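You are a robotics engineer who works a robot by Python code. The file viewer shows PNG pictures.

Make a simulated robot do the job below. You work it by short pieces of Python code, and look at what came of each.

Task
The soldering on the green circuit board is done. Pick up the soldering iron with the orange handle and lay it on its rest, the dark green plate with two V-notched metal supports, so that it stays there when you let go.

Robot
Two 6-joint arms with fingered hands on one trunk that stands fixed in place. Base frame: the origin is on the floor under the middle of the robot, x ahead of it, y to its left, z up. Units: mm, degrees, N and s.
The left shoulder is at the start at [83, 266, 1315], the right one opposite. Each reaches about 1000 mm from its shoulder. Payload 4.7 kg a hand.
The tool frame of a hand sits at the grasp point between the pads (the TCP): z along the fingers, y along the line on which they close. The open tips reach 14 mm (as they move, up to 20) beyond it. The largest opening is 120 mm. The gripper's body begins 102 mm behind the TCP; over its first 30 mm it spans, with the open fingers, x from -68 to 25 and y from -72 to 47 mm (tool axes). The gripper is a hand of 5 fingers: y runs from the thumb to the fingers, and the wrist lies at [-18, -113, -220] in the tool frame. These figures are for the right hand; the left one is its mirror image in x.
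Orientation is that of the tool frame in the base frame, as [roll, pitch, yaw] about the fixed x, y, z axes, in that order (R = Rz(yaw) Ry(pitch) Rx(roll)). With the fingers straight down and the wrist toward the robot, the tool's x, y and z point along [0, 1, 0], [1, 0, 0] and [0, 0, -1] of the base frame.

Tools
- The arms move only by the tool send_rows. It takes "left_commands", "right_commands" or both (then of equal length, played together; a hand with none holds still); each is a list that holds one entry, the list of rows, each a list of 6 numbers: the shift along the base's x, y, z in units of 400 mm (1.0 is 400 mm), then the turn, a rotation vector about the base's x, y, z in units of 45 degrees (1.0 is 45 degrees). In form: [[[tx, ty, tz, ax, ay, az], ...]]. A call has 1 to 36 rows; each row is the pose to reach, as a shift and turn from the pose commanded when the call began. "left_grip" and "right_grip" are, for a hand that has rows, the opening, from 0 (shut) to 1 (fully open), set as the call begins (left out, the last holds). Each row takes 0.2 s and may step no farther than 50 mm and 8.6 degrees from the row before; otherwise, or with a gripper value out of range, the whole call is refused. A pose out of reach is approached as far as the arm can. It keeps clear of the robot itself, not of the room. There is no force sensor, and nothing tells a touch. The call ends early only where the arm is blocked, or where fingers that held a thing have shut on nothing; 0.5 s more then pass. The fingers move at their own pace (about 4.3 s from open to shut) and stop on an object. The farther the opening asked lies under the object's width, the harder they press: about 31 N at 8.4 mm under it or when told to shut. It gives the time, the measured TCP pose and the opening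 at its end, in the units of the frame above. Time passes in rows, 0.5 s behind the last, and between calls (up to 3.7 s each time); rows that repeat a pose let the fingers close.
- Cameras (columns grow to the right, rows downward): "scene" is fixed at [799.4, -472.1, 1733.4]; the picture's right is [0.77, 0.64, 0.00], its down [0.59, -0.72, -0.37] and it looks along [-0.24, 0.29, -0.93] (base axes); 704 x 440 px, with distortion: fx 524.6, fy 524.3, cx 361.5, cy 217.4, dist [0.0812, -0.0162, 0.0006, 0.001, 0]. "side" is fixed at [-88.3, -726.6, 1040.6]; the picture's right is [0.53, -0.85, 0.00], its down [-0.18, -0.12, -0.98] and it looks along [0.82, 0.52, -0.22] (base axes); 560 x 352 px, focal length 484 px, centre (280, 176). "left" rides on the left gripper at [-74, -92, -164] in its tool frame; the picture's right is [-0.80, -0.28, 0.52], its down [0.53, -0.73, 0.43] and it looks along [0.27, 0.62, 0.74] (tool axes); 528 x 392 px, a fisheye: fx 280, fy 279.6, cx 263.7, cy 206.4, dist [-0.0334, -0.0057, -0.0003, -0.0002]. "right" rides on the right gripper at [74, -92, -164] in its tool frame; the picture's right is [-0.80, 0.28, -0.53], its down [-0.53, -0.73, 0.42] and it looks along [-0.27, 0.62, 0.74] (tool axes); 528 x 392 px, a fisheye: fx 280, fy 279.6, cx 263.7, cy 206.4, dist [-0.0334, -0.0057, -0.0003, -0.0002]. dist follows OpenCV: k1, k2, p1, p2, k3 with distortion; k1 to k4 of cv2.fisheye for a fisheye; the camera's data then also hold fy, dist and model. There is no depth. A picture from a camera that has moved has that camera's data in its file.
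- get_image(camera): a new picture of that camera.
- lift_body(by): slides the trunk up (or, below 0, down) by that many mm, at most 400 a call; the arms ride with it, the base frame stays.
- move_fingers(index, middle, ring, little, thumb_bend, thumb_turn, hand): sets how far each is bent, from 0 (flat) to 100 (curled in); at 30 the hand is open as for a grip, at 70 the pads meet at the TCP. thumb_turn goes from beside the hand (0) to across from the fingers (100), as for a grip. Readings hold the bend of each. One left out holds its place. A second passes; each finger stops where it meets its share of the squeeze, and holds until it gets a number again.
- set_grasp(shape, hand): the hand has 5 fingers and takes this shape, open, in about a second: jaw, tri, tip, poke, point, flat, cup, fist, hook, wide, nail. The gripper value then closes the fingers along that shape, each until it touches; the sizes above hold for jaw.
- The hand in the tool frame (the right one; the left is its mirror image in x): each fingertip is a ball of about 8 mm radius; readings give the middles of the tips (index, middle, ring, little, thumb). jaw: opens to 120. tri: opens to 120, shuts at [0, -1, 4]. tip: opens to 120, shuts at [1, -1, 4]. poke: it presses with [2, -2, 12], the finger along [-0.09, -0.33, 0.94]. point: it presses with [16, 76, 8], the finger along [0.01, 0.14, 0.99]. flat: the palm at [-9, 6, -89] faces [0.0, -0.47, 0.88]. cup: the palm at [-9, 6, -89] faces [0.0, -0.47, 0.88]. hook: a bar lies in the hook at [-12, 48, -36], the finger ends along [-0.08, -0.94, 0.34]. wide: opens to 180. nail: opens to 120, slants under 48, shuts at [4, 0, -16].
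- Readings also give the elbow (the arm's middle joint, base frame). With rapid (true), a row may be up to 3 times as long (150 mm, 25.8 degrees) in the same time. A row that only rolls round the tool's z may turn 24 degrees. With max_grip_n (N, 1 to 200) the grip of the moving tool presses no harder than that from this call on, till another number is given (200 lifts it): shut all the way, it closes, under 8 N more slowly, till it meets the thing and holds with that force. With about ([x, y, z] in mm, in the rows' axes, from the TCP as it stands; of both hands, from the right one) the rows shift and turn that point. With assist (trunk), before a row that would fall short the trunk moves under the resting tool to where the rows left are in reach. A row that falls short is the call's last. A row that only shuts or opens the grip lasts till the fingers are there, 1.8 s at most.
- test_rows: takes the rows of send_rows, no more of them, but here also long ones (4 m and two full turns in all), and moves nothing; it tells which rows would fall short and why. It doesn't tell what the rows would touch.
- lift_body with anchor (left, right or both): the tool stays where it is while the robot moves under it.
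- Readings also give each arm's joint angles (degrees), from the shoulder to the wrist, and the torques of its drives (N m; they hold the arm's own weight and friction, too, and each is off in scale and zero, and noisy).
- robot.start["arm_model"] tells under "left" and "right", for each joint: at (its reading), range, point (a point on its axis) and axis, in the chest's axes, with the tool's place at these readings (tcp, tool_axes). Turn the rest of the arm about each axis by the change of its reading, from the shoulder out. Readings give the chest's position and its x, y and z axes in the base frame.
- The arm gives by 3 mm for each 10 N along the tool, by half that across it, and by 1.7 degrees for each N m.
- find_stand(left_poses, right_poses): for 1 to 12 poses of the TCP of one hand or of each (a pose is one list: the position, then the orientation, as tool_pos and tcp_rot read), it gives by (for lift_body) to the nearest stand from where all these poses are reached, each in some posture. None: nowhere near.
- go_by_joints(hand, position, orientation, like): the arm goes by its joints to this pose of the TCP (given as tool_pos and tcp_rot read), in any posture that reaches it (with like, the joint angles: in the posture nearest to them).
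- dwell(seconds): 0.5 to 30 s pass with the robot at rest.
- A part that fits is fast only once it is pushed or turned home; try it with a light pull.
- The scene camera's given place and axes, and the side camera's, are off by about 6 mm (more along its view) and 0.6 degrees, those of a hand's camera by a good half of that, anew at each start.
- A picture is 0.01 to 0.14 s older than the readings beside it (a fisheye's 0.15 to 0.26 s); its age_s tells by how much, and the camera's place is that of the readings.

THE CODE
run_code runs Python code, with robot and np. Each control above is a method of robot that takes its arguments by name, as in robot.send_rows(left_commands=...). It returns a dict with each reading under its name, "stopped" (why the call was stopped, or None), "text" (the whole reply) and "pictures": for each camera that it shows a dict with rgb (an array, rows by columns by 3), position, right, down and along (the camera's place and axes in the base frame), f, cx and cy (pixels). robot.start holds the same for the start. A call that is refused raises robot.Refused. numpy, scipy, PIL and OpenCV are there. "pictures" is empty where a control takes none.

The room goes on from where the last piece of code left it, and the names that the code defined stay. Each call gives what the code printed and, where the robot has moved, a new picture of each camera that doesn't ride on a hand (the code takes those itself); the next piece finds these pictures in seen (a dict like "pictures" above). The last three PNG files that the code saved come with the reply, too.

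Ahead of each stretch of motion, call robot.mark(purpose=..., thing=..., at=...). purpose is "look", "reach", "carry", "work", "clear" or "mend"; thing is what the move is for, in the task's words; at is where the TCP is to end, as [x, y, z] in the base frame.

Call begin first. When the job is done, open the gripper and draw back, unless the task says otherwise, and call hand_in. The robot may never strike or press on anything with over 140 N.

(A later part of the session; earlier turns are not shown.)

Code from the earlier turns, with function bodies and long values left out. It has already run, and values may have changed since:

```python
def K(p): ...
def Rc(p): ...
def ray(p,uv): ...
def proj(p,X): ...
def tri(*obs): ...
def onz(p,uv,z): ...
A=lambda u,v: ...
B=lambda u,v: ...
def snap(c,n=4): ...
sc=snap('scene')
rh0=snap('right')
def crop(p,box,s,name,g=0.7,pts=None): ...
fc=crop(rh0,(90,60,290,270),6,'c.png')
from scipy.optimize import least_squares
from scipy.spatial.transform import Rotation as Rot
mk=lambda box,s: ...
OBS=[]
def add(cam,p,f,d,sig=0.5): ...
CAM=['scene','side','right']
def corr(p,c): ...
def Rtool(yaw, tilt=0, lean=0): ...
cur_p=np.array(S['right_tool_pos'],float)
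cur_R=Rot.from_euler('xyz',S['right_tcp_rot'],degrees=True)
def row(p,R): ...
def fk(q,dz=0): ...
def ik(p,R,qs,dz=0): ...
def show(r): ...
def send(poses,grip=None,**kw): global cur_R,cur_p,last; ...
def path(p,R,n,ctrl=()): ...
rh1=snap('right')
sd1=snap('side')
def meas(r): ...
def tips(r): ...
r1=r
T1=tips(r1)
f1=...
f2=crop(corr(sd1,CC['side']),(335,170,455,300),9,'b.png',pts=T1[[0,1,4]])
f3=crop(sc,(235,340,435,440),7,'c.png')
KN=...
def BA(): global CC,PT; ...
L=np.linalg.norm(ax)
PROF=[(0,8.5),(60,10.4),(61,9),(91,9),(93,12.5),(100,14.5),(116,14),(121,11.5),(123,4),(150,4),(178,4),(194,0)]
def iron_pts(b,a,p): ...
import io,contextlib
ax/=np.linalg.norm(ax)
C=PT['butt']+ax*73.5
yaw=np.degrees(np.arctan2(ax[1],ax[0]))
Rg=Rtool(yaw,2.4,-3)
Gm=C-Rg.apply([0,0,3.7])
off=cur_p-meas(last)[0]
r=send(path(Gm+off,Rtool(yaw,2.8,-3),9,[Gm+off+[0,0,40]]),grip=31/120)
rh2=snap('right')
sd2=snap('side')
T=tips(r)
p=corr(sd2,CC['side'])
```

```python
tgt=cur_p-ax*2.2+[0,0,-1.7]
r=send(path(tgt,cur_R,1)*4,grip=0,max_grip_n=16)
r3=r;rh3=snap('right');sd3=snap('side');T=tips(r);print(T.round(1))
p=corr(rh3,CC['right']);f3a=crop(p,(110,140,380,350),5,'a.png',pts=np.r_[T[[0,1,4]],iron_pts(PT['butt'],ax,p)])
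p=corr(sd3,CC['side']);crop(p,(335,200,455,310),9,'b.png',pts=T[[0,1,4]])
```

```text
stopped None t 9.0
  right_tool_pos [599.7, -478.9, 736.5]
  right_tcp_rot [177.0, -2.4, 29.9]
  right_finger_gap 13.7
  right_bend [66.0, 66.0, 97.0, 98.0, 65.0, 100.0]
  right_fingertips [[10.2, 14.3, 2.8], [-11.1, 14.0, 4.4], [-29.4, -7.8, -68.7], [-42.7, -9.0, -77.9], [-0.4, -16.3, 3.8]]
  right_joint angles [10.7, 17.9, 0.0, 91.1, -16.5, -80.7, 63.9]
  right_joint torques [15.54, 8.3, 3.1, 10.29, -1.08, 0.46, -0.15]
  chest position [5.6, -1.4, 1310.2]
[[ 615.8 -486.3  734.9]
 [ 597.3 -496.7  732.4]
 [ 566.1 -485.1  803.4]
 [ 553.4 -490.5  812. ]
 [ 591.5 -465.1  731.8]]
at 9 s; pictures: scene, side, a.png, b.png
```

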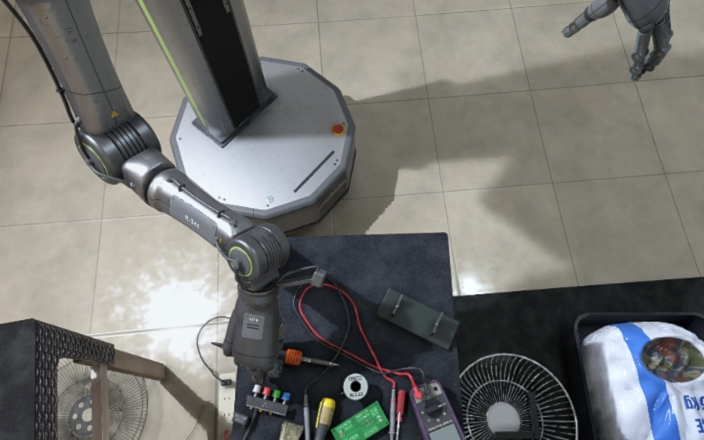

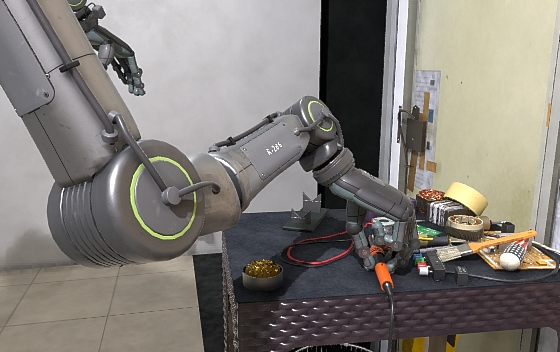

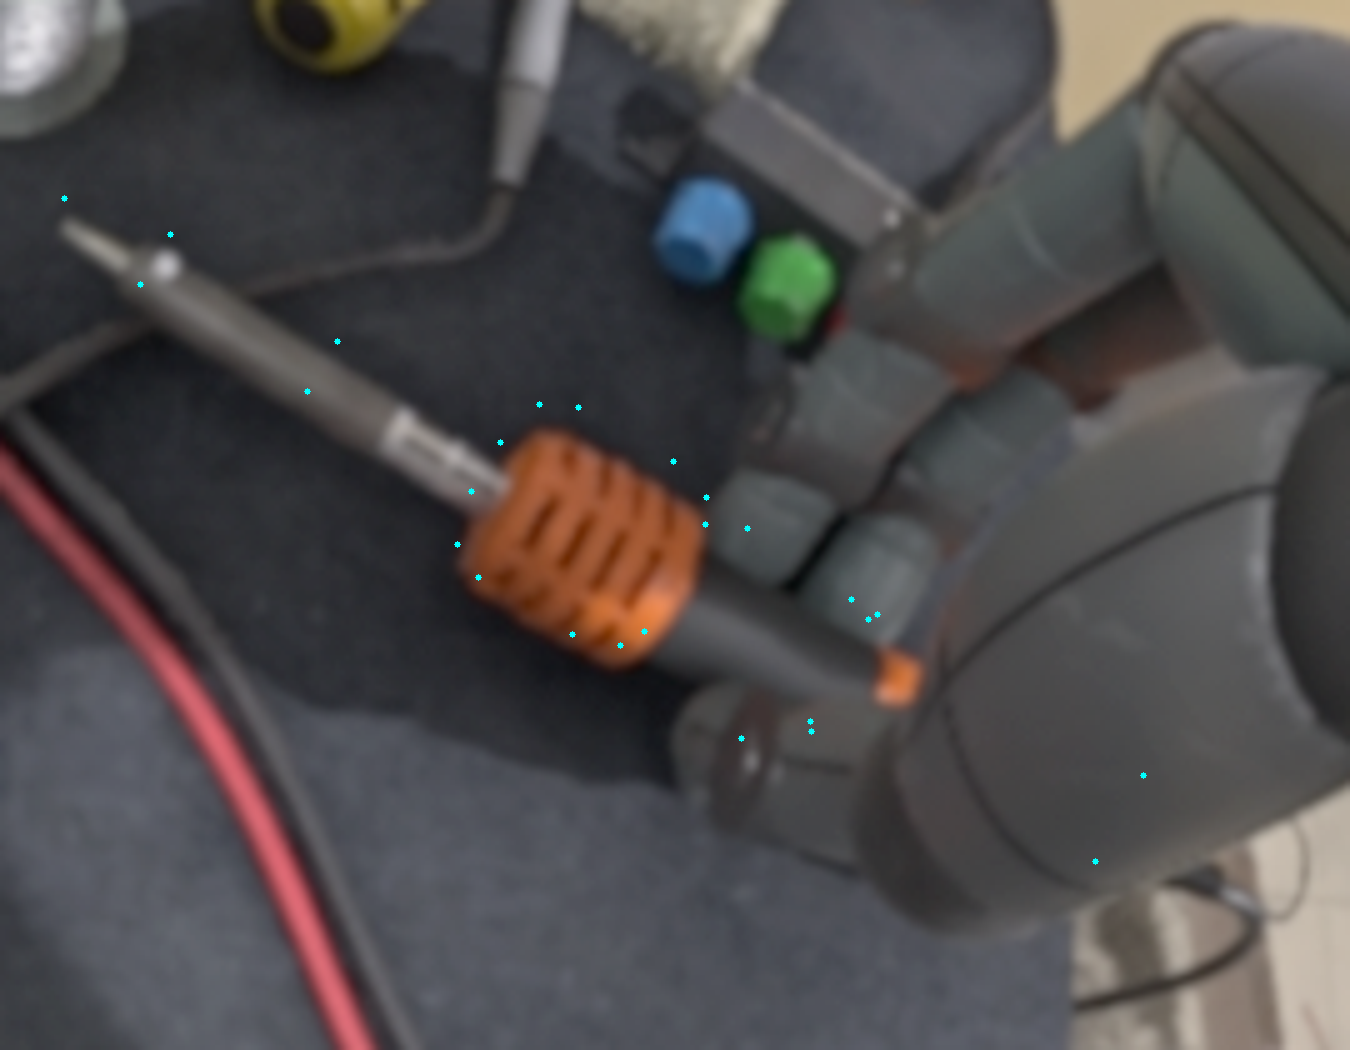

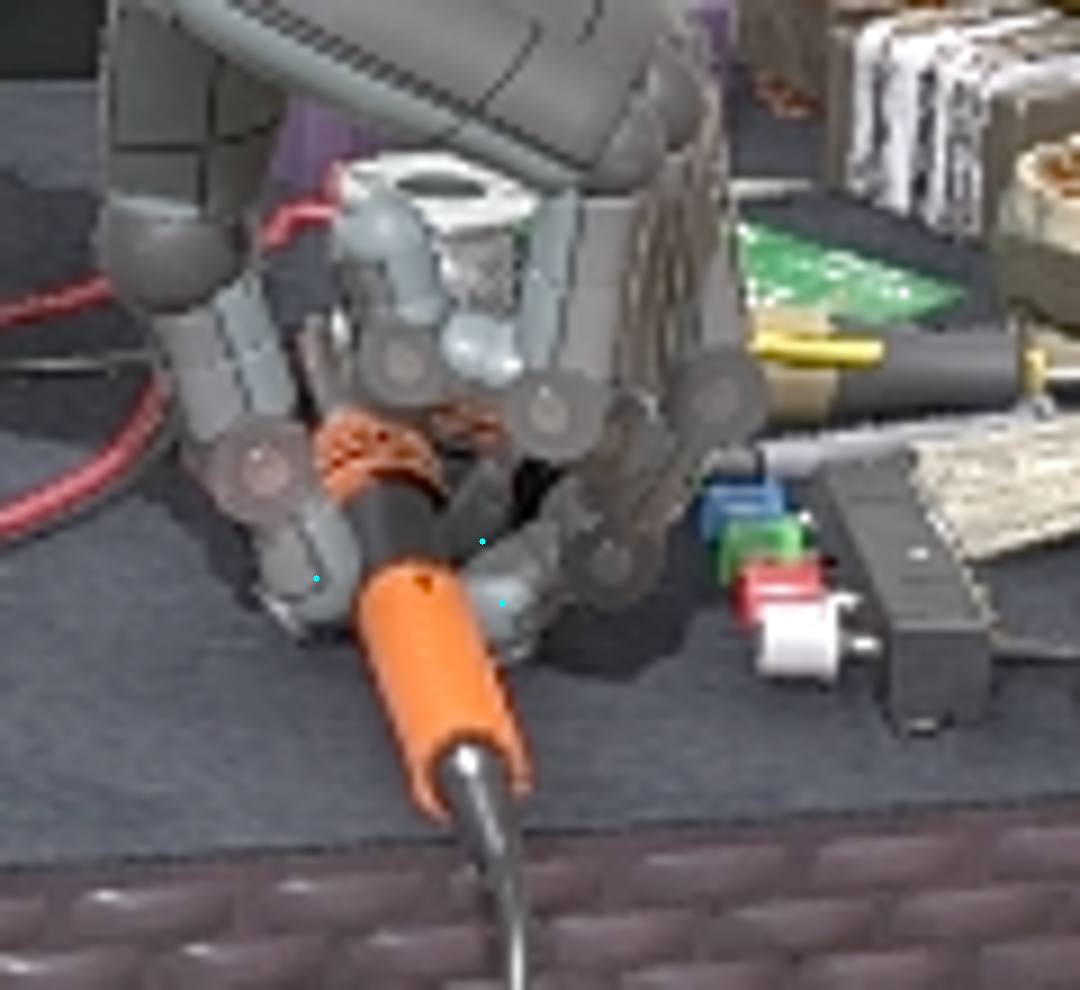

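```python
d=PT['Vh']-PT['Vl'];dr=np.r_[d[:2]/np.linalg.norm(d[:2]),0];ryaw=np.degrees(np.arctan2(d[1],d[0]))
Pl=PT['Vl']+dr*25+[0,0,20]
robot.mark(purpose='carry',thing='soldering iron onto its rest',at=[float(v) for v in Pl.round(0)])
r=send(path(cur_p+[8,20,65],cur_R,8,[cur_p+[0,0,45]]))
r4=r;rh4=snap('right');sd4=snap('side');sc4=snap('scene');T=tips(r)
p=corr(rh4,CC['right']);f4a=crop(p,(90,140,360,350),5,'a.png',pts=T[[0,1,4]])
p=corr(sd4,CC['side']);f4b=crop(p,(320,170,440,290),9,'b.png',pts=T[[0,1,4]])
f4c=crop(sc4,(190,300,360,410),8,'c.png')
```

```text
stopped None t 11.1
  right_tool_pos [607.8, -459.6, 799.5]
  right_tcp_rot [176.9, -2.4, 29.9]
  right_finger_gap 12.9
  right_bend [66.0, 66.0, 100.0, 100.0, 66.0, 100.0]
  right_fingertips [[10.2, 14.1, 5.3], [-11.1, 14.6, 4.3], [-30.6, -5.6, -78.5], [-44.3, -7.1, -83.4], [-0.4, -16.3, 3.8]]
  right_joint angles [13.4, 18.0, 0.0, 99.3, -16.2, -91.1, 60.9]
  right_joint torques [17.25, 8.37, 3.17, 10.6, -1.14, 0.45, -0.14]
  chest position [5.8, -1.3, 1310.2]
at 11 s; pictures: scene, side, a.png, b.png, c.png
```

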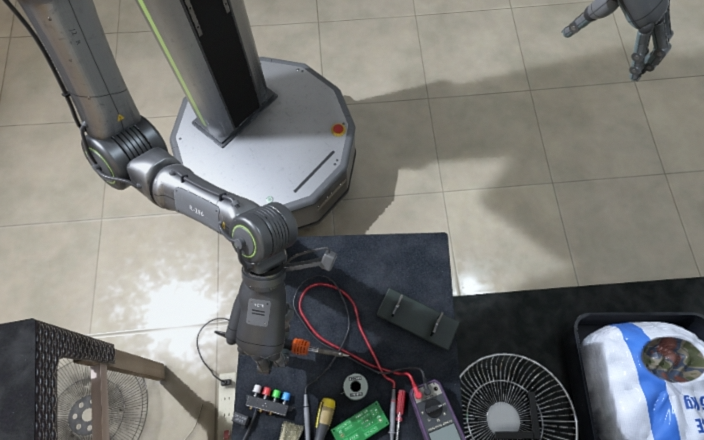

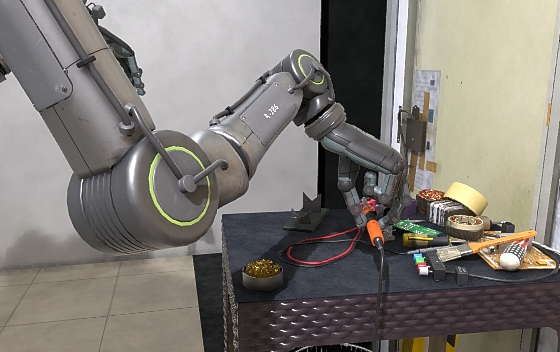

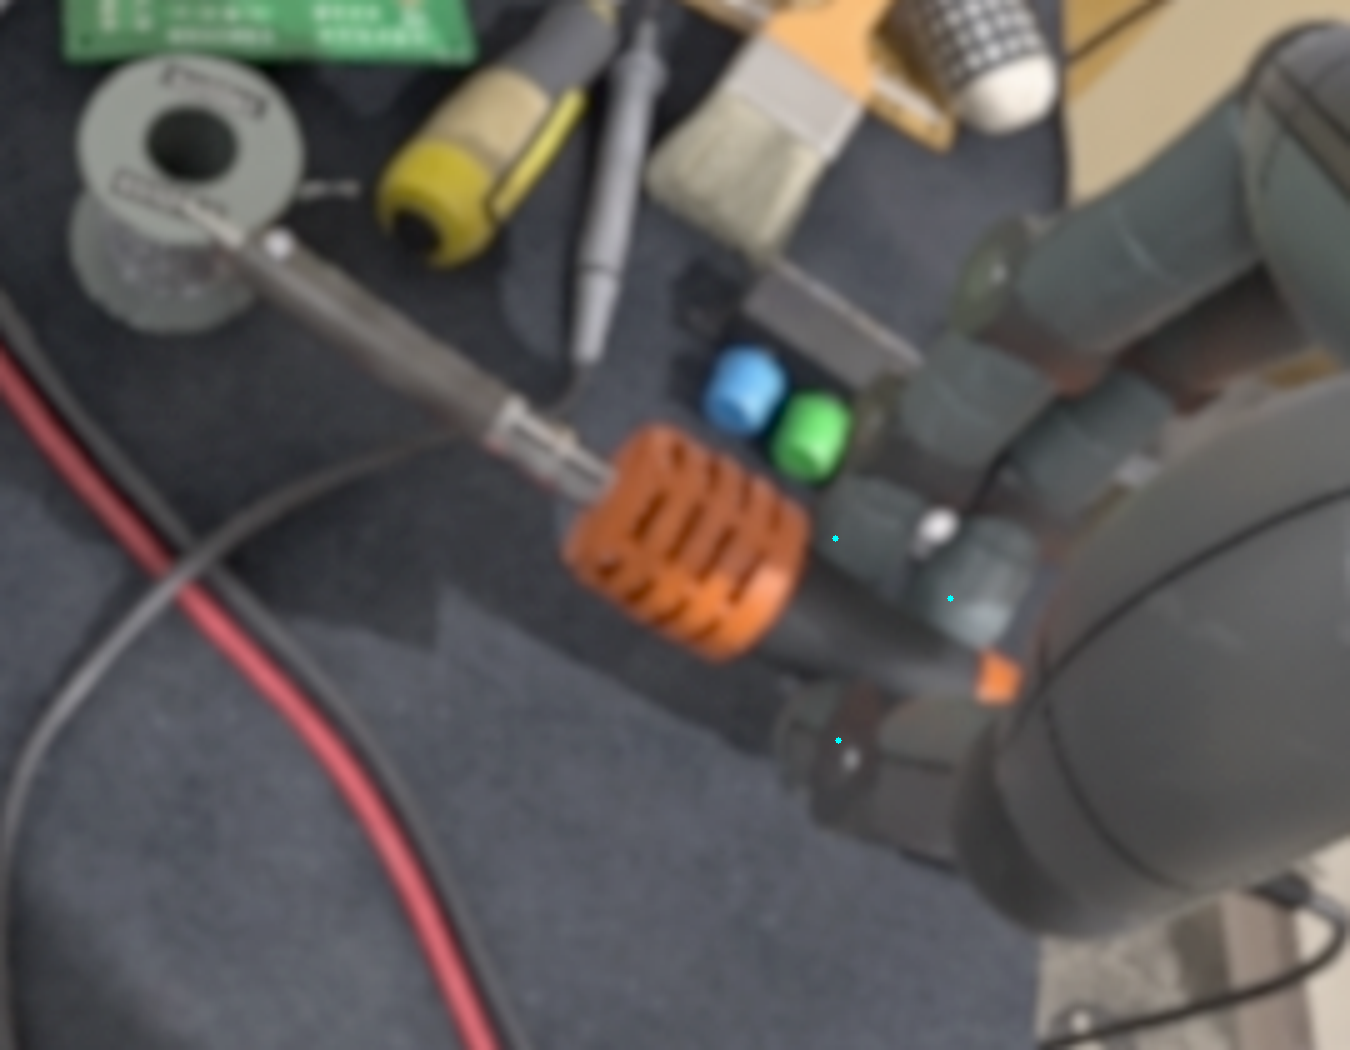

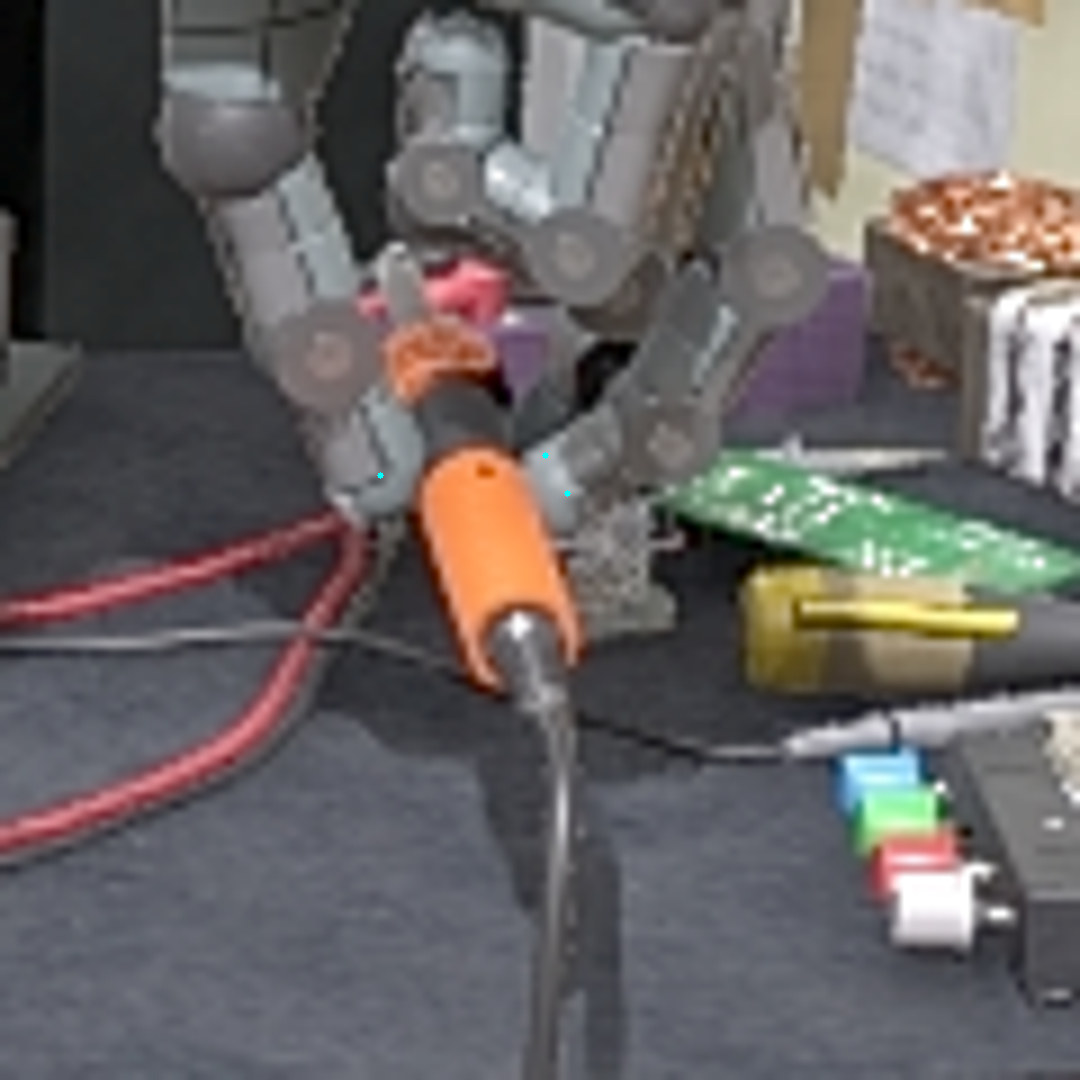

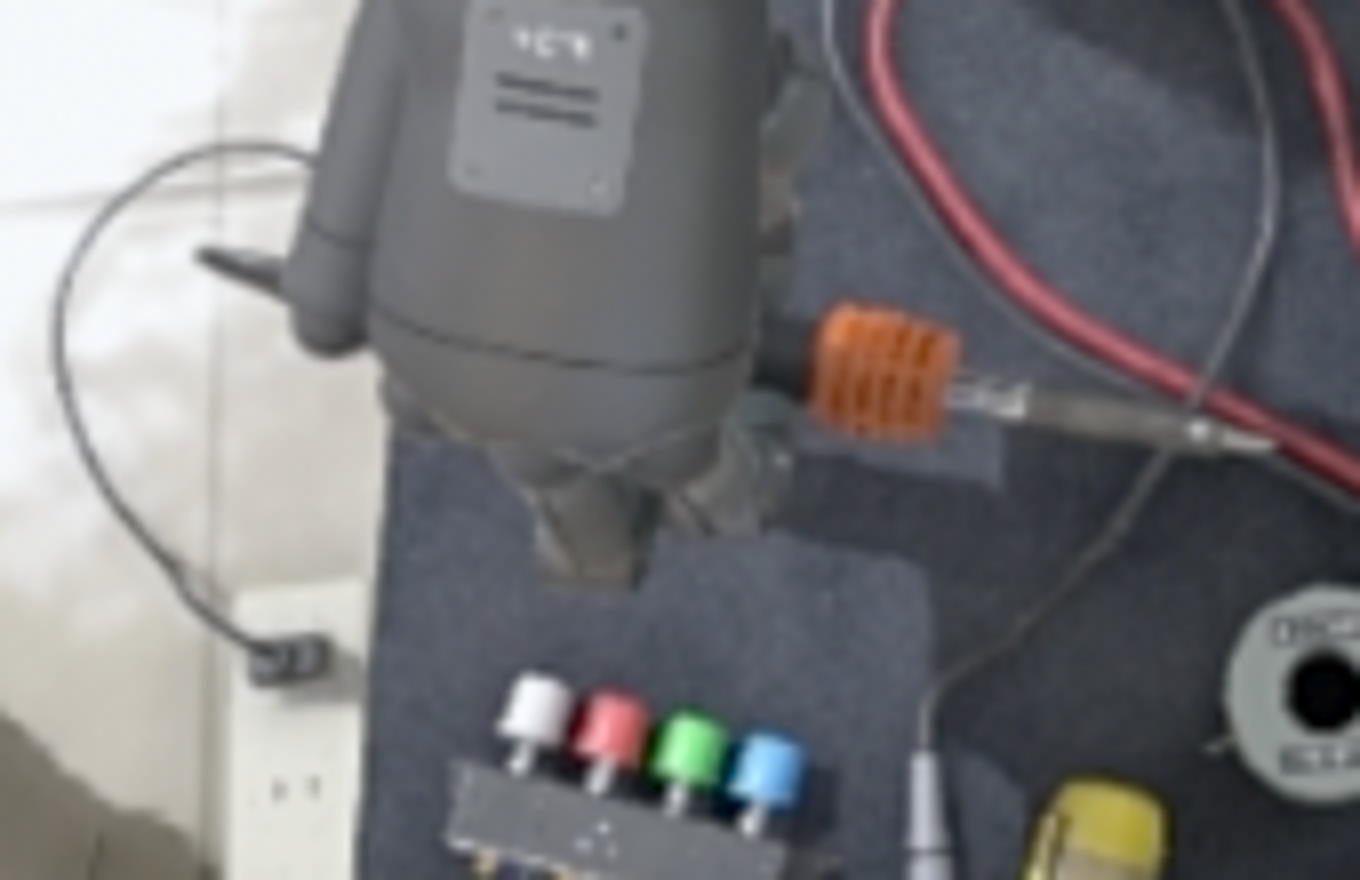

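```python
Ltip=np.linalg.norm(PT['tip']-PT['butt']);Scol=(PT['collar']-PT['butt'])@ax;print(Ltip,Scol)
def fit_iron(obs,r):
    p0,R0=meas(r)
    def unpack(x): return x[:3],Rot.from_euler('zy',[0,-x[4]],degrees=True).apply([1,0,0])@Rot.from_euler('z',x[3],degrees=True).as_matrix().T
    def f(x):
        b,a=unpack(x);return np.concatenate([(proj(corr(p,CC[c]),b+a*s)[0]-uv)/w for c,p,s,uv,w in obs])
    s=least_squares(f,np.r_[p0+R0.apply([-73,0,4]),r['right_tcp_rot'][2],3]);b,a=unpack(s.x)
    print('butt',b.round(1),'yaw,tilt',s.x[3:].round(1),'res',s.fun.round(1))
    bt,at=R0.inv().apply(b-p0),R0.inv().apply(a);print('in tool',bt.round(1),at.round(3),'at grip',(bt+at*73).round(1))
    return b,a,bt,at
b,a,bt,at=fit_iron([('right',rh4,Ltip,f4a(175,201),.7),('right',rh4,Scol,f4a(686,543),.7),('scene',sc4,Ltip,f4c(1278,445),.6),('scene',sc4,Scol,f4c(884,373),.5),('side',sd4,0,f4b(527,645),.5),('side',sd4,Ltip,f4b(394,238),1)],r4)
print(ryaw,np.degrees(np.arctan2(*(PT['c3']-PT['c2'])[1::-1])),{k:PT[k].round(1) for k in('Vl','Vh','lA','lB','hA','hB')})
```

```text
192.80214838382483 106.32831421450945
butt [ 543.  -494.7  791.1] yaw,tilt [29.3  3.8] res [-0.5 -0.3 -0.2 -0.4 -1.  -0.1 -0.8  0.  -0.3  0.1 -0.6  0.8]
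in tool [-74.   -2.2   5.2] [ 1.     0.012 -0.024] at grip [-1.  -1.3  3.4]
12.363219432056535 13.456234971133426 {'Vl': array([ 715.6, -268.4,  739.9]), 'Vh': array([ 792.7, -251.5,  754.7]), 'lA': array([ 711.4, -249.6,  759.3]), 'lB': array([ 720.6, -288. ,  758.1]), 'hA': array([ 788.3, -231.5,  773.7]), 'hB': array([ 797.7, -270.4,  773.7])}
at 11 s; pictures: none, as the robot has not moved
```

```python
def place_pose(Vl,Vh,bt,at,sl=48.,lean=-3,hl=13.8,hh=5.0):
    A_=Vl+[0,0,hl];B_=Vh+[0,0,hh];a=(B_-A_)/np.linalg.norm(B_-A_)
    R=Rtool(np.degrees(np.arctan2(a[1],a[0])),np.degrees(np.arcsin(a[2])),lean)
    R=Rot.from_rotvec(np.cross(R.apply(at),a))*R
    return A_-R.apply(bt+at*sl),R
Pm,Rm=place_pose(PT['Vl'],PT['Vh'],bt,at);print(Pm,Rm.as_euler('xyz',degrees=True))
def tocmd(p,R):
    mp,mR=meas(last);return np.array(p)+cur_p-mp,(R*mR.inv())*cur_R
pc,Rcmd=tocmd(Pm+[0,0,27],Rm)
pth=path(pc,Rcmd,16,[cur_p+[20,70,15],pc+[0,0,28]])
print(robot.test_rows(right_commands=[[row(*w) for w in pth]])['text'])
robot.mark(purpose='carry',thing='soldering iron onto its rest',at=[float(v) for v in Pm.round(0)])
r=send(pth)
r5=r;rh5=snap('right');sd5=snap('side');sc5=snap('scene');T=tips(r)
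RP=lambda:np.array([PT[k] for k in('Vl','Vh','lA','lB','hA','hB','c1','c2','c3')])
mp,mR=meas(r);b=mp+mR.apply(bt);a=mR.apply(at)
p=corr(rh5,CC['right']);f5a=crop(p,(90,150,360,360),5,'a.png',pts=np.r_[RP(),[b+a*Ltip,b+a*Scol]])
p=corr(sd5,CC['side']);f5b=crop(p,(255,155,375,265),9,'b.png',pts=np.r_[RP(),[b]])
f5c=crop(sc5,(330,260,500,370),8,'c.png')
```

```text
[ 740.99370985 -264.00588868  759.14741855] [176.96245206  -2.92264726  12.9545193 ]
every row is in reach
right fingertips at the last pose, as now bent (base frame): [[755.0, -275.0, 783.0], [735.0, -280.0, 782.0], [706.0, -263.0, 863.0], [692.0, -264.0, 868.0], [738.0, -248.0, 782.0]]
stopped None t 16.2
  right_tool_pos [741.1, -263.9, 787.9]
  right_tcp_rot [177.0, -2.9, 13.0]
  right_finger_gap 11.4
  right_bend [67.0, 66.0, 100.0, 100.0, 66.0, 100.0]
  right_fingertips [[10.5, 13.8, 4.0], [-9.9, 14.2, 4.5], [-30.6, -5.2, -78.0], [-44.3, -7.1, -83.4], [0.4, -16.4, 4.6]]
  right_joint angles [38.4, -2.2, 0.0, 61.3, -38.3, -93.0, 86.4]
  right_joint torques [26.22, 1.69, 2.58, 10.3, -1.1, 0.11, -0.01]
  chest position [7.7, 1.0, 1309.9]
at 16 s; pictures: scene, side, a.png, b.png, c.png
```

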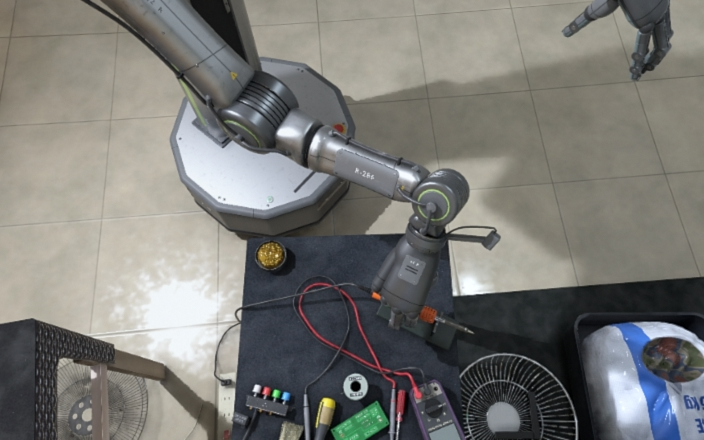

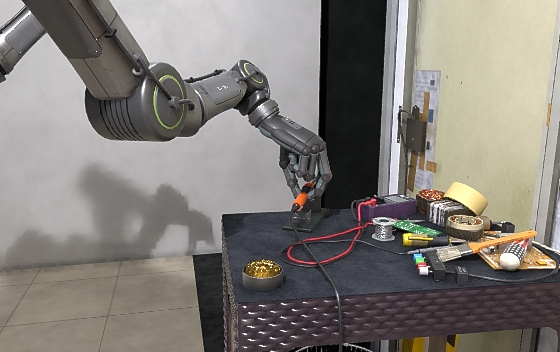

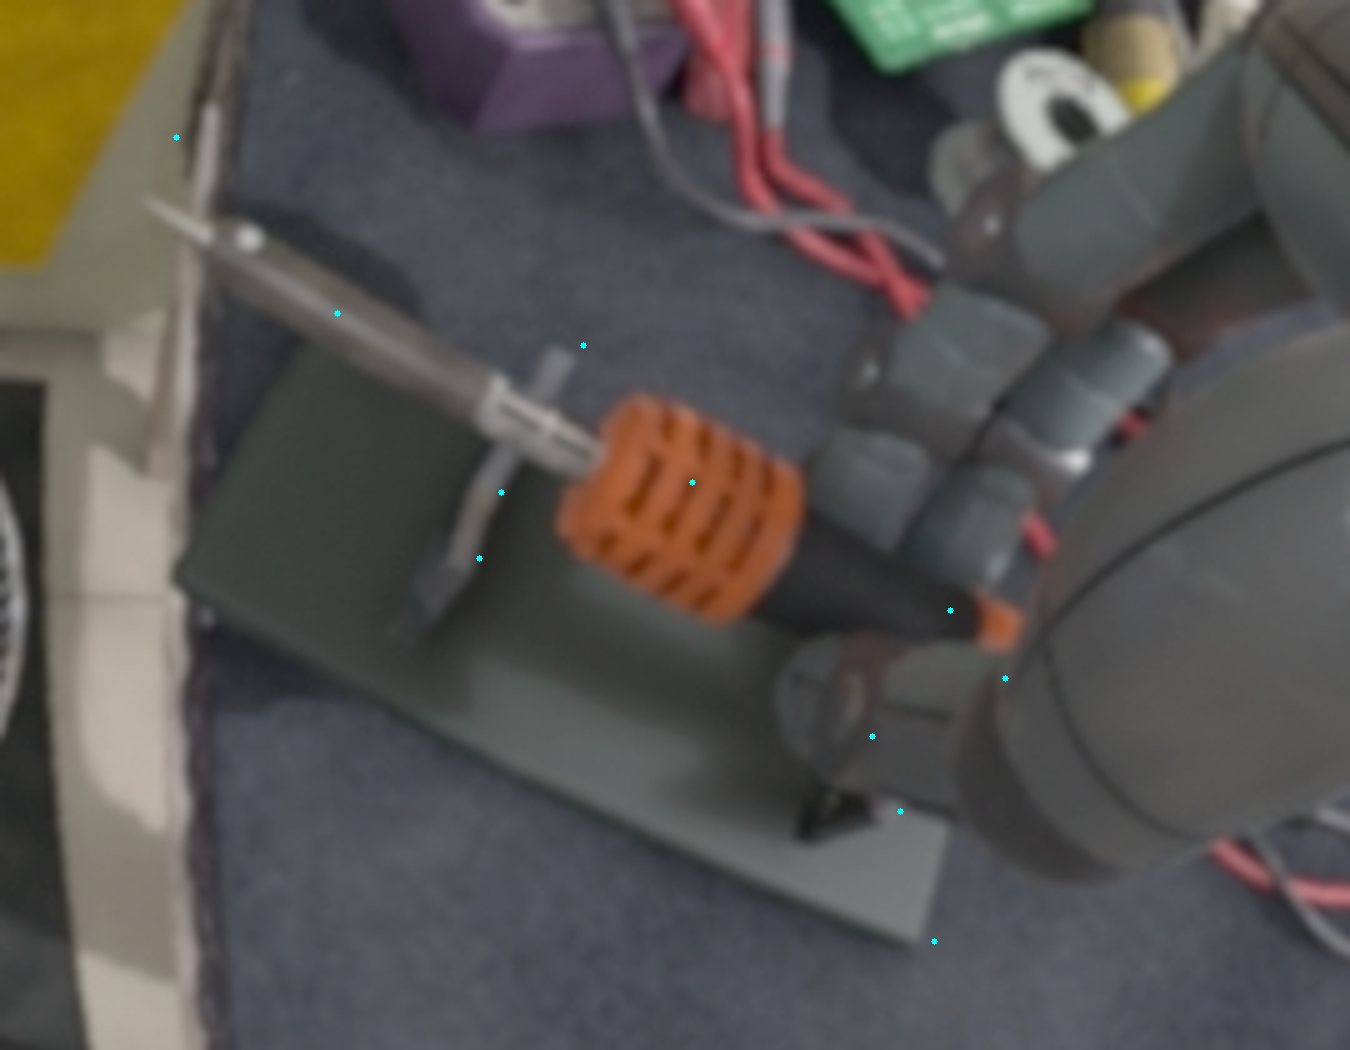

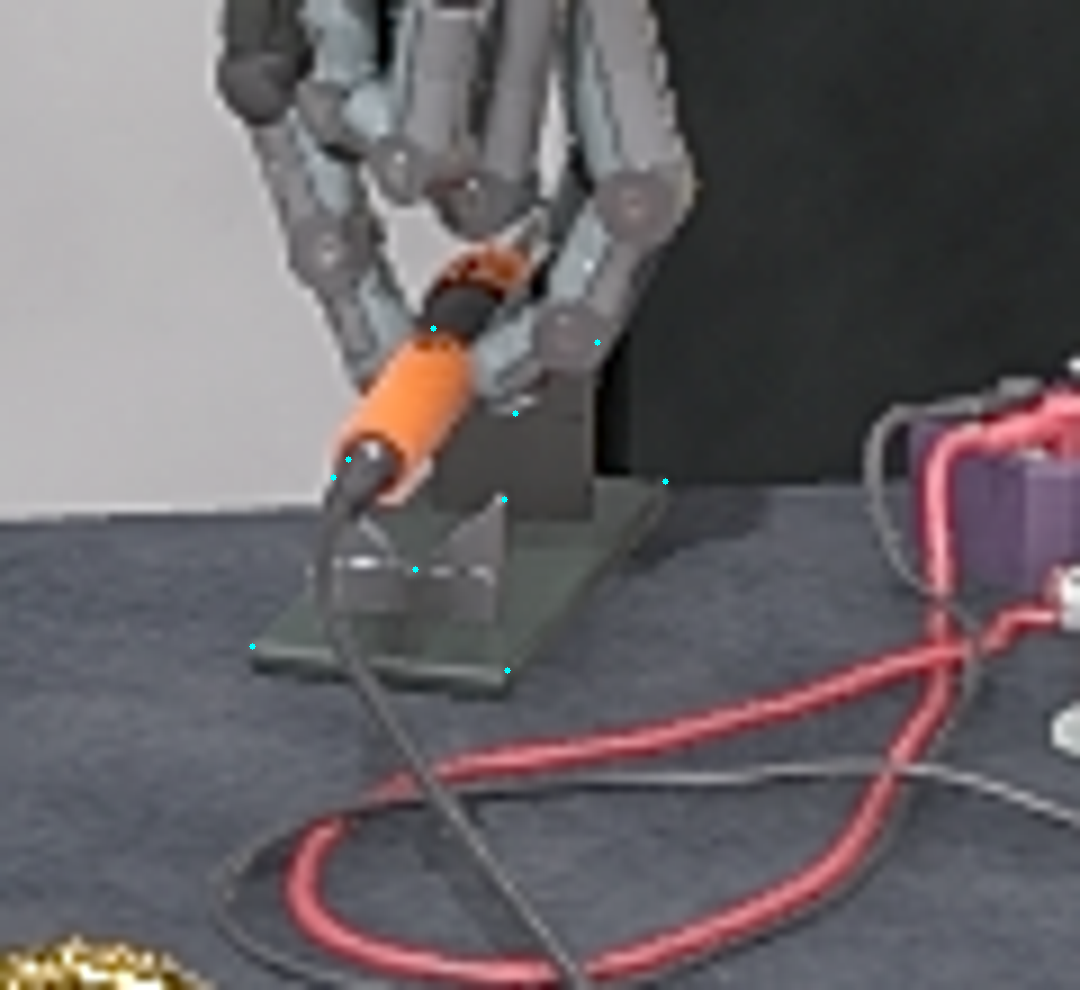

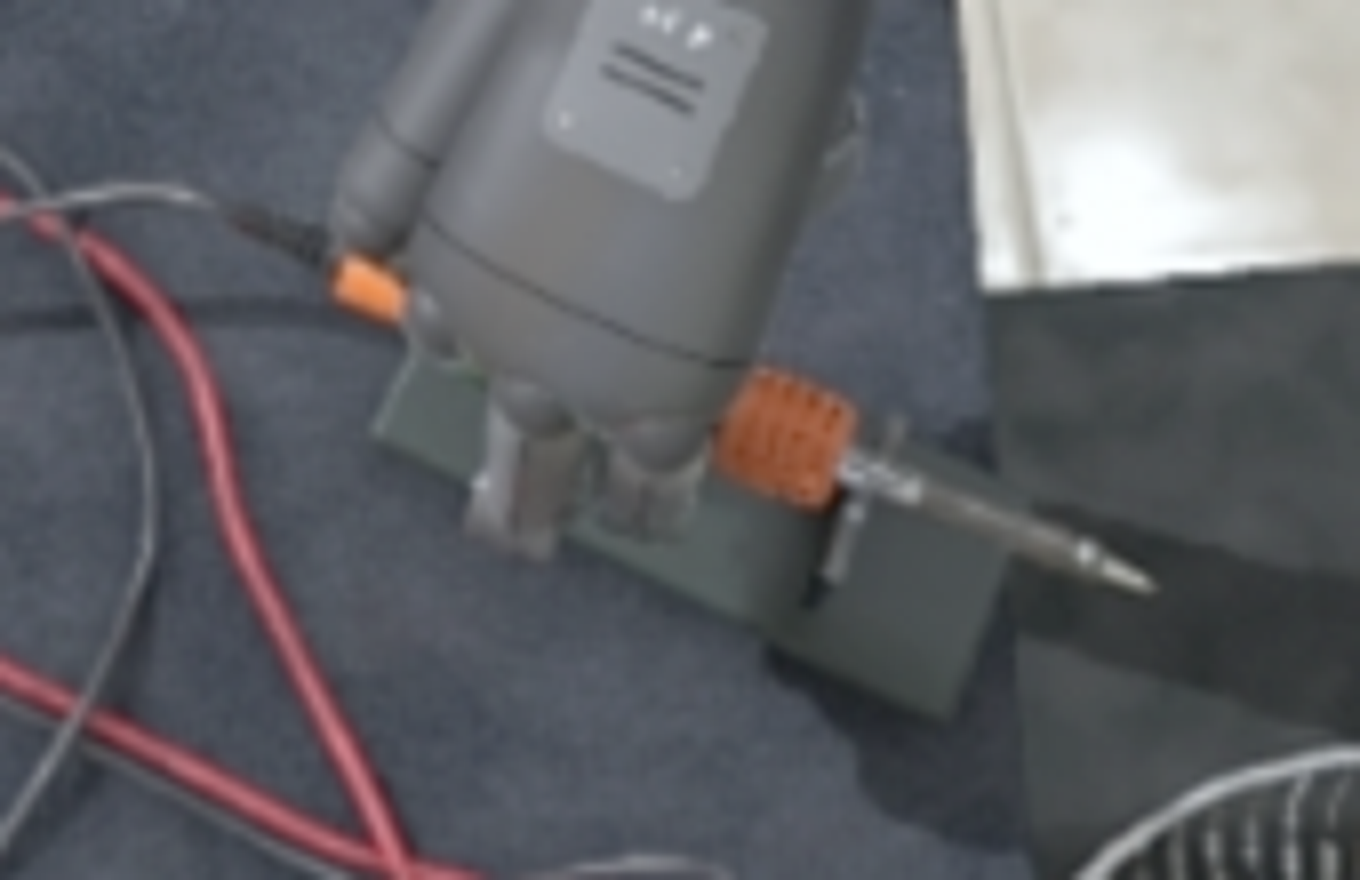

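```python
c4=PT['c1']+PT['c3']-PT['c2']
ob=[(PT['hB'],f5a(562,352)),(PT['hA'],f5a(459,562)),(PT['Vh'],f5a(482,494)),(PT['c1'],f5a(917,943)),(c4,f5a(176,572))]
def shifted(p,t):
    q=dict(p);q['position']=np.array(p['position'])+t;return q
s=least_squares(lambda t:np.concatenate([proj(corr(shifted(rh5,t),CC['right']),X)[0]-uv for X,uv in ob]+[t/4]),np.zeros(3));t5=s.x;print('shift',t5.round(1),s.fun.round(1))
rh5s=shifted(rh5,t5)
b,a,bt,at=fit_iron([('right',rh5s,Ltip,f5a(144,200),.7),('right',rh5s,Scol,f5a(682,509),.7),('scene',sc5,Ltip,f5c(1160,590),.6),('scene',sc5,Scol,f5c(787,438),.5),('scene',sc5,0,f5c(337,275),.6),('side',sd5,0,f5b(369,468),.5),('side',sd5,Ltip,f5b(547,205),1.5)],r5)
lt=np.array([-dr[1],dr[0],0]);loc=lambda X:np.array([(X-PT['Vl'])@dr,(X-PT['Vl'])@lt,X[2]]).round(1)
for s_ in (0,48,121,127,Ltip): print(s_,loc(b+a*s_))
print('Vh',loc(PT['Vh']),'tips',[loc(x+t5) for x in T[[0,1,4]]])
Pm,Rm=place_pose(PT['Vl'],PT['Vh'],bt,at);print(Pm-meas(r5)[0],Rm.as_euler('xyz',degrees=True))
p=corr(rh5s,CC['right']);crop(p,(90,150,360,360),5,'a.png',pts=np.r_[RP(),iron_pts(b,a,p)])
p=corr(sc5,CC['scene']);crop(p,(330,260,500,370),8,'b.png',pts=np.r_[RP(),iron_pts(b,a,p)])
crop(sc5,(190,240,420,420),6,'c.png')
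```

```text
shift [-1.7 -0.5  3.7] [ 0.5 -0.3  0.5 -0.1  0.5  0.4 -0.3 -0.5 -1.4  0.5 -0.4 -0.1  0.9]
butt [ 668.7 -285.9  777.5] yaw,tilt [17.   4.4] res [-0.4 -0.1 -1.4 -1.3 -1.1 -1.1 -2.1 -0.8  0.5 -2.9  1.9  0.5  0.6 -0.4]
in tool [-75.9   4.8   6.8] [ 0.997 -0.067 -0.03 ] at grip [-3.1 -0.1  4.6]
0 [-49.5  -7.  777.5]
48 [ -1.8  -3.2 781.2]
121 [ 70.7   2.6 786.8]
127 [ 76.7   3.1 787.3]
192.80214838382483 [142.1   8.3 792.4]
Vh [ 79.    0.  754.7] tips [array([ 34.9, -15.1, 788.9]), array([ 14.6, -15.8, 787.4]), array([ 24.6,  14.9, 786.2])]
[  1.64349004   1.35803789 -27.52623172] [177.24720229  -2.82563395   8.41937079]
at 16 s; pictures: a.png, b.png, c.png
```

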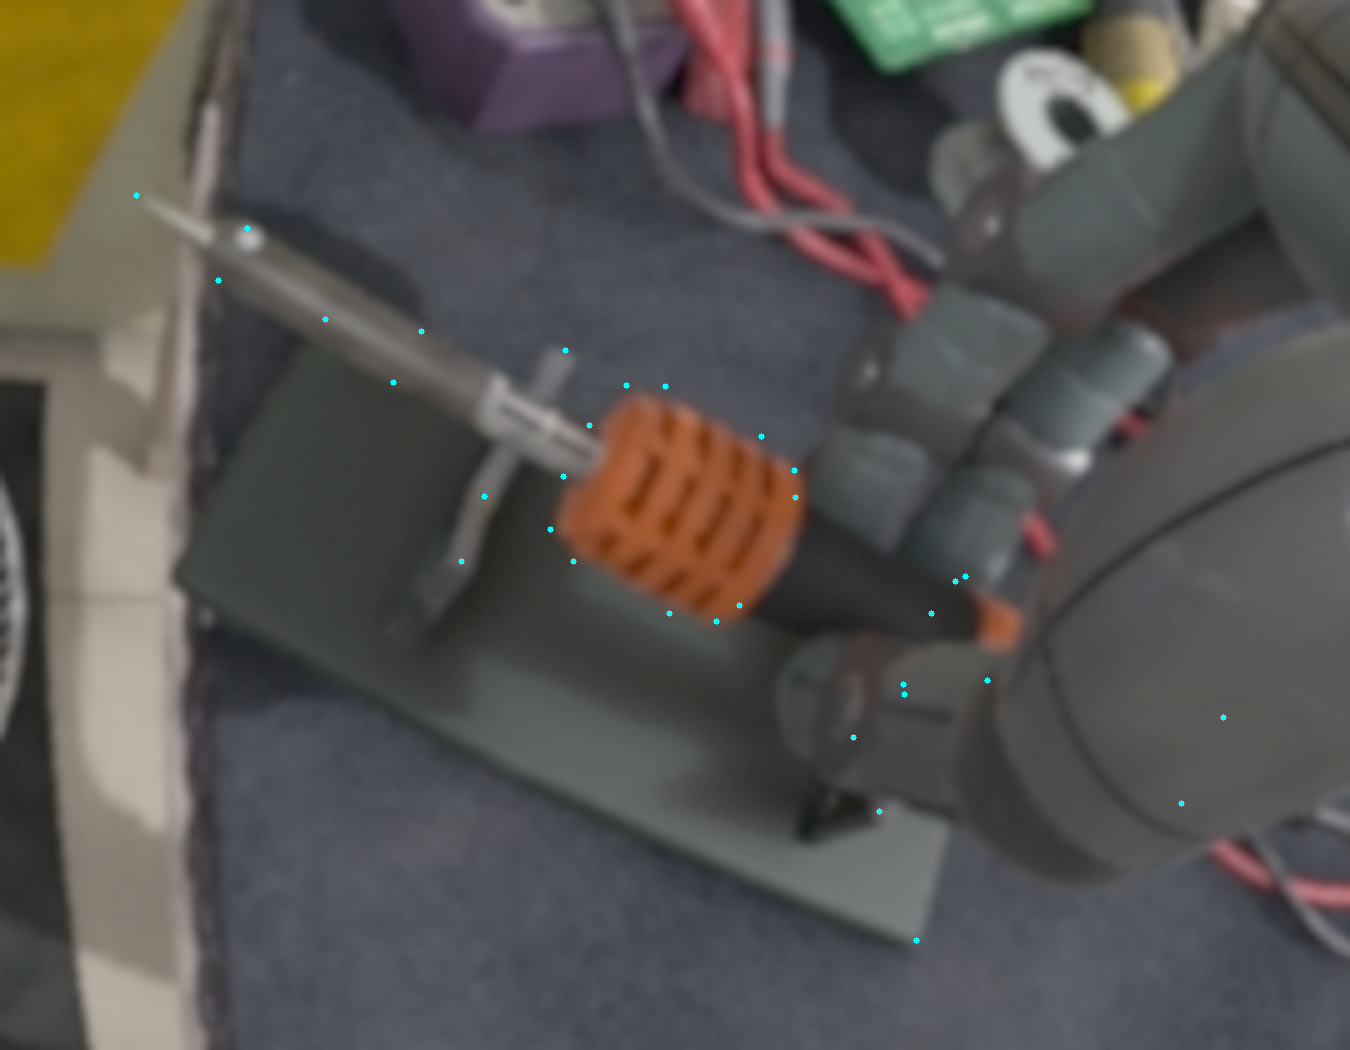

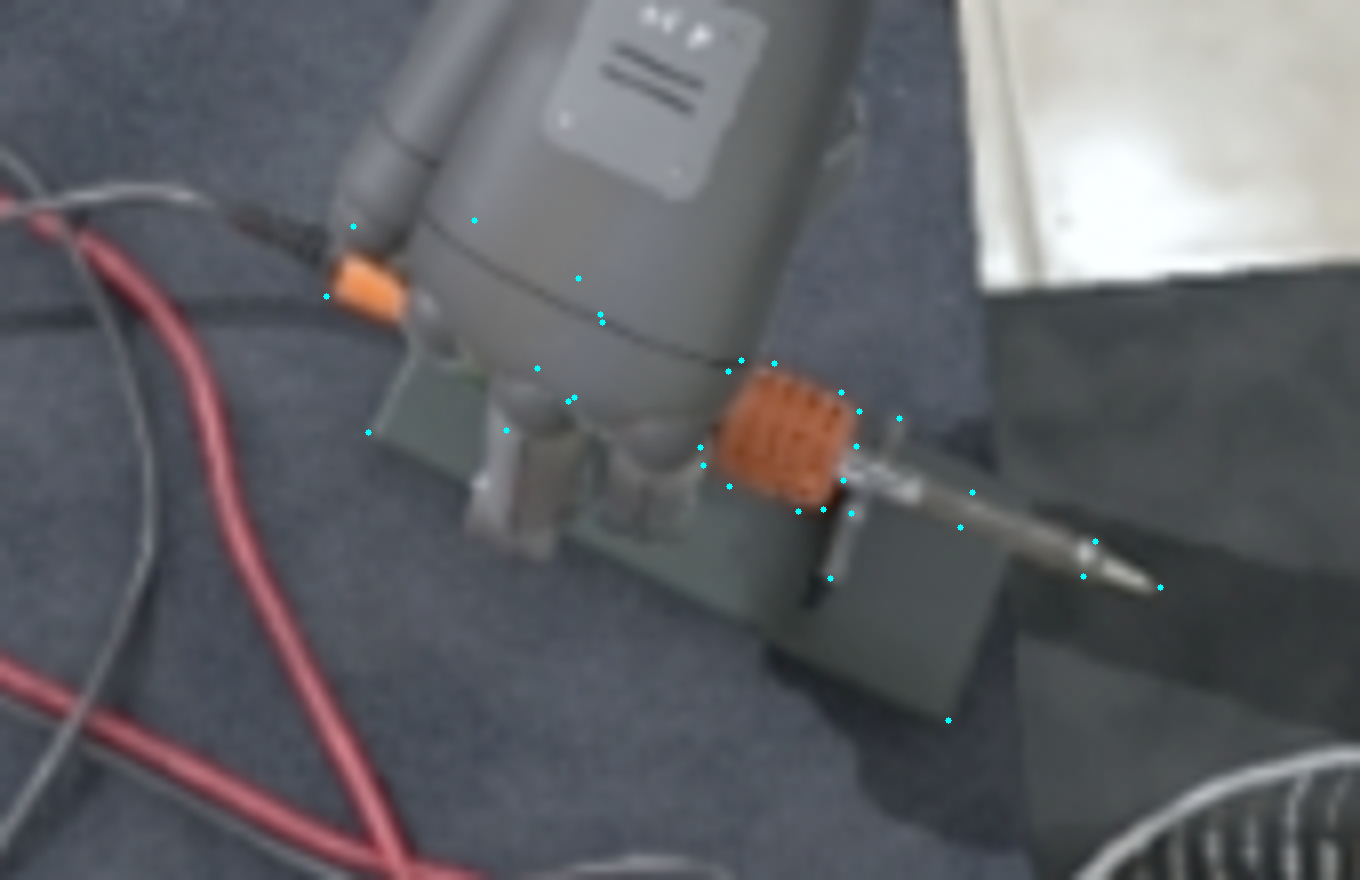

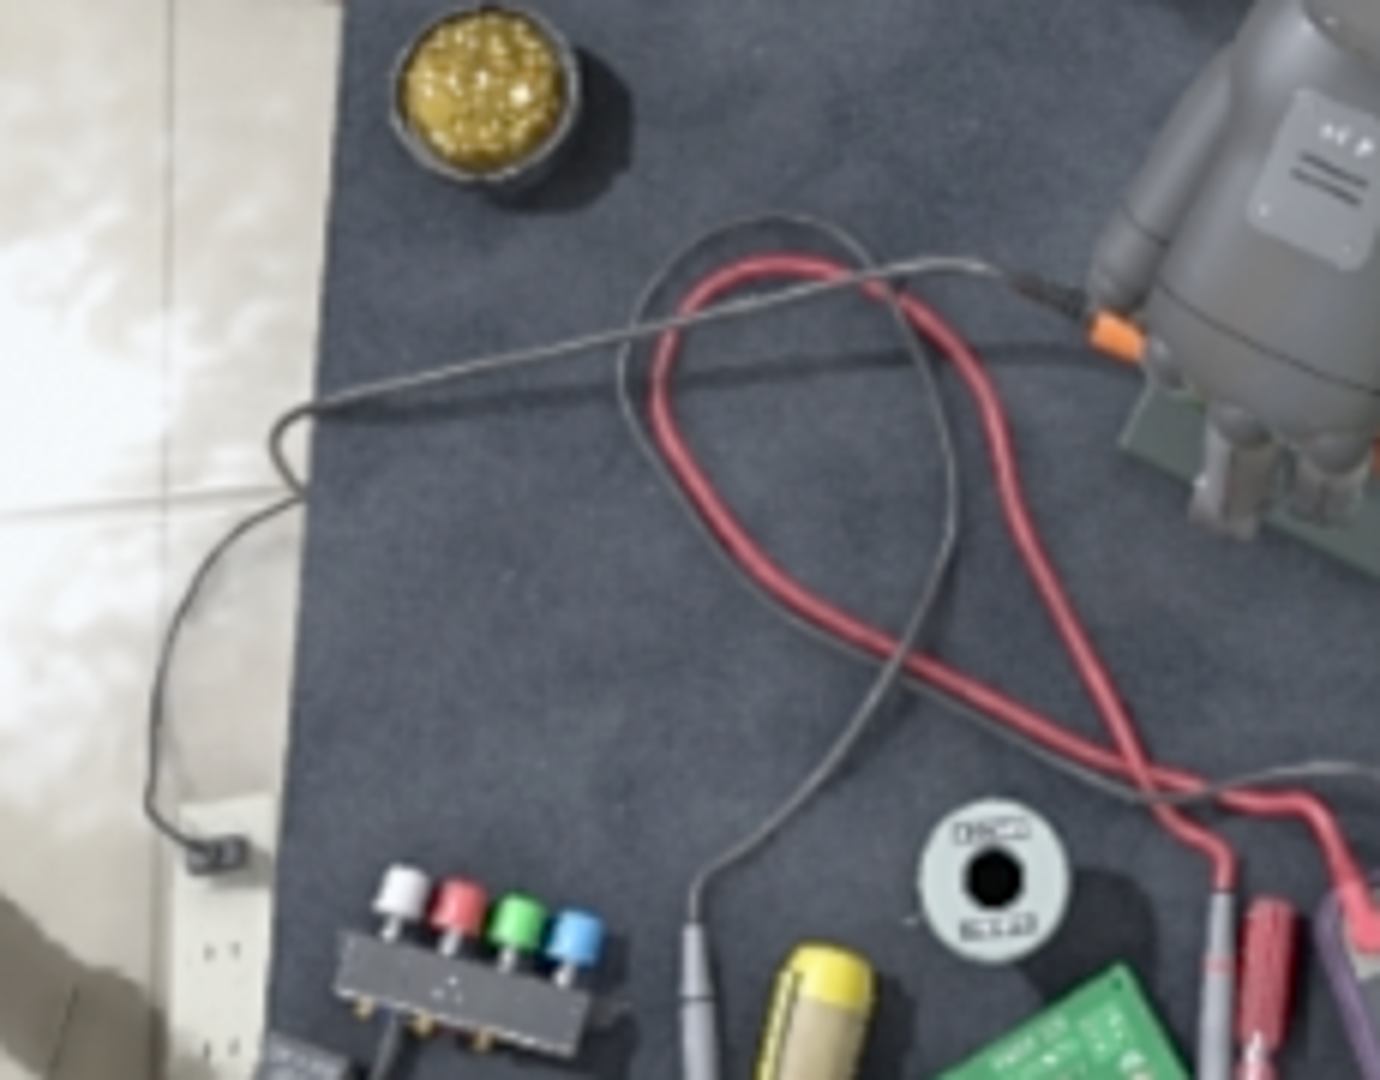

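```python
b,a,bt,at=fit_iron([('right',rh5s,Ltip,f5a(142,199),.7),('right',rh5s,Scol,f5a(682,509),.7),('scene',sc5,Ltip,f5c(1160,590),.6),('scene',sc5,Scol,f5c(787,438),.5),('side',sd5,0,f5b(369,468),.5),('side',sd5,Ltip,f5b(547,205),1.5)],r5)
Pm,Rm=place_pose(PT['Vl'],PT['Vh'],bt,at);print(Pm-meas(r5)[0],Rm.as_euler('xyz',degrees=True))
pc,Rcmd=tocmd(Pm,Rm)
robot.mark(purpose='carry',thing='soldering iron onto its rest',at=[float(v) for v in Pm.round(0)])
r=send(path(pc,Rcmd,8,[pc+[0,0,18]]))
r6=r;rh6=snap('right');sd6=snap('side');sc6=snap('scene');T=tips(r)
mp,mR=meas(r);b=mp+mR.apply(bt);a=mR.apply(at)
p=corr(shifted(rh6,t5),CC['right']);f6a=crop(p,(90,150,360,360),5,'a.png',pts=np.r_[RP(),[b+a*Ltip,b+a*Scol]])
p=corr(sd6,CC['side']);f6b=crop(p,(270,175,345,245),14,'b.png',pts=np.r_[RP(),[b]])
p=corr(sc6,CC['scene']);f6c=crop(p,(330,260,500,370),8,'c.png',pts=RP())
```

```text
butt [ 668.4 -284.4  778.2] yaw,tilt [16.4  4.2] res [ 0.2 -0.3 -1.7 -0.6 -1.1 -0.9 -1.7 -1.4  0.3 -0.4  0.7 -0.4]
in tool [-75.9   3.3   6. ] [ 0.998 -0.058 -0.026] at grip [-3.  -1.   4.1]
[  1.69918059   0.51604746 -27.94237481] [177.22120462  -3.05618271   8.94330601]
stopped None t 18.2
  right_tool_pos [742.3, -263.7, 760.8]
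  right_tcp_rot [177.3, -3.5, 9.2]
  right_finger_gap 10.8
  right_bend [67.0, 66.0, 100.0, 100.0, 66.0, 100.0]
  right_fingertips [[10.3, 13.9, 4.7], [-9.9, 14.2, 4.5], [-30.6, -5.2, -78.0], [-44.3, -7.1, -83.4], [0.4, -16.4, 4.6]]
  right_joint angles [40.1, -2.1, 0.0, 53.6, -37.7, -90.4, 93.8]
  right_joint torques [25.47, 0.71, 2.98, 10.36, -1.27, 0.09, -0.01]
  chest position [7.6, 1.1, 1310.0]
at 18 s; pictures: scene, side, a.png, b.png, c.png
```

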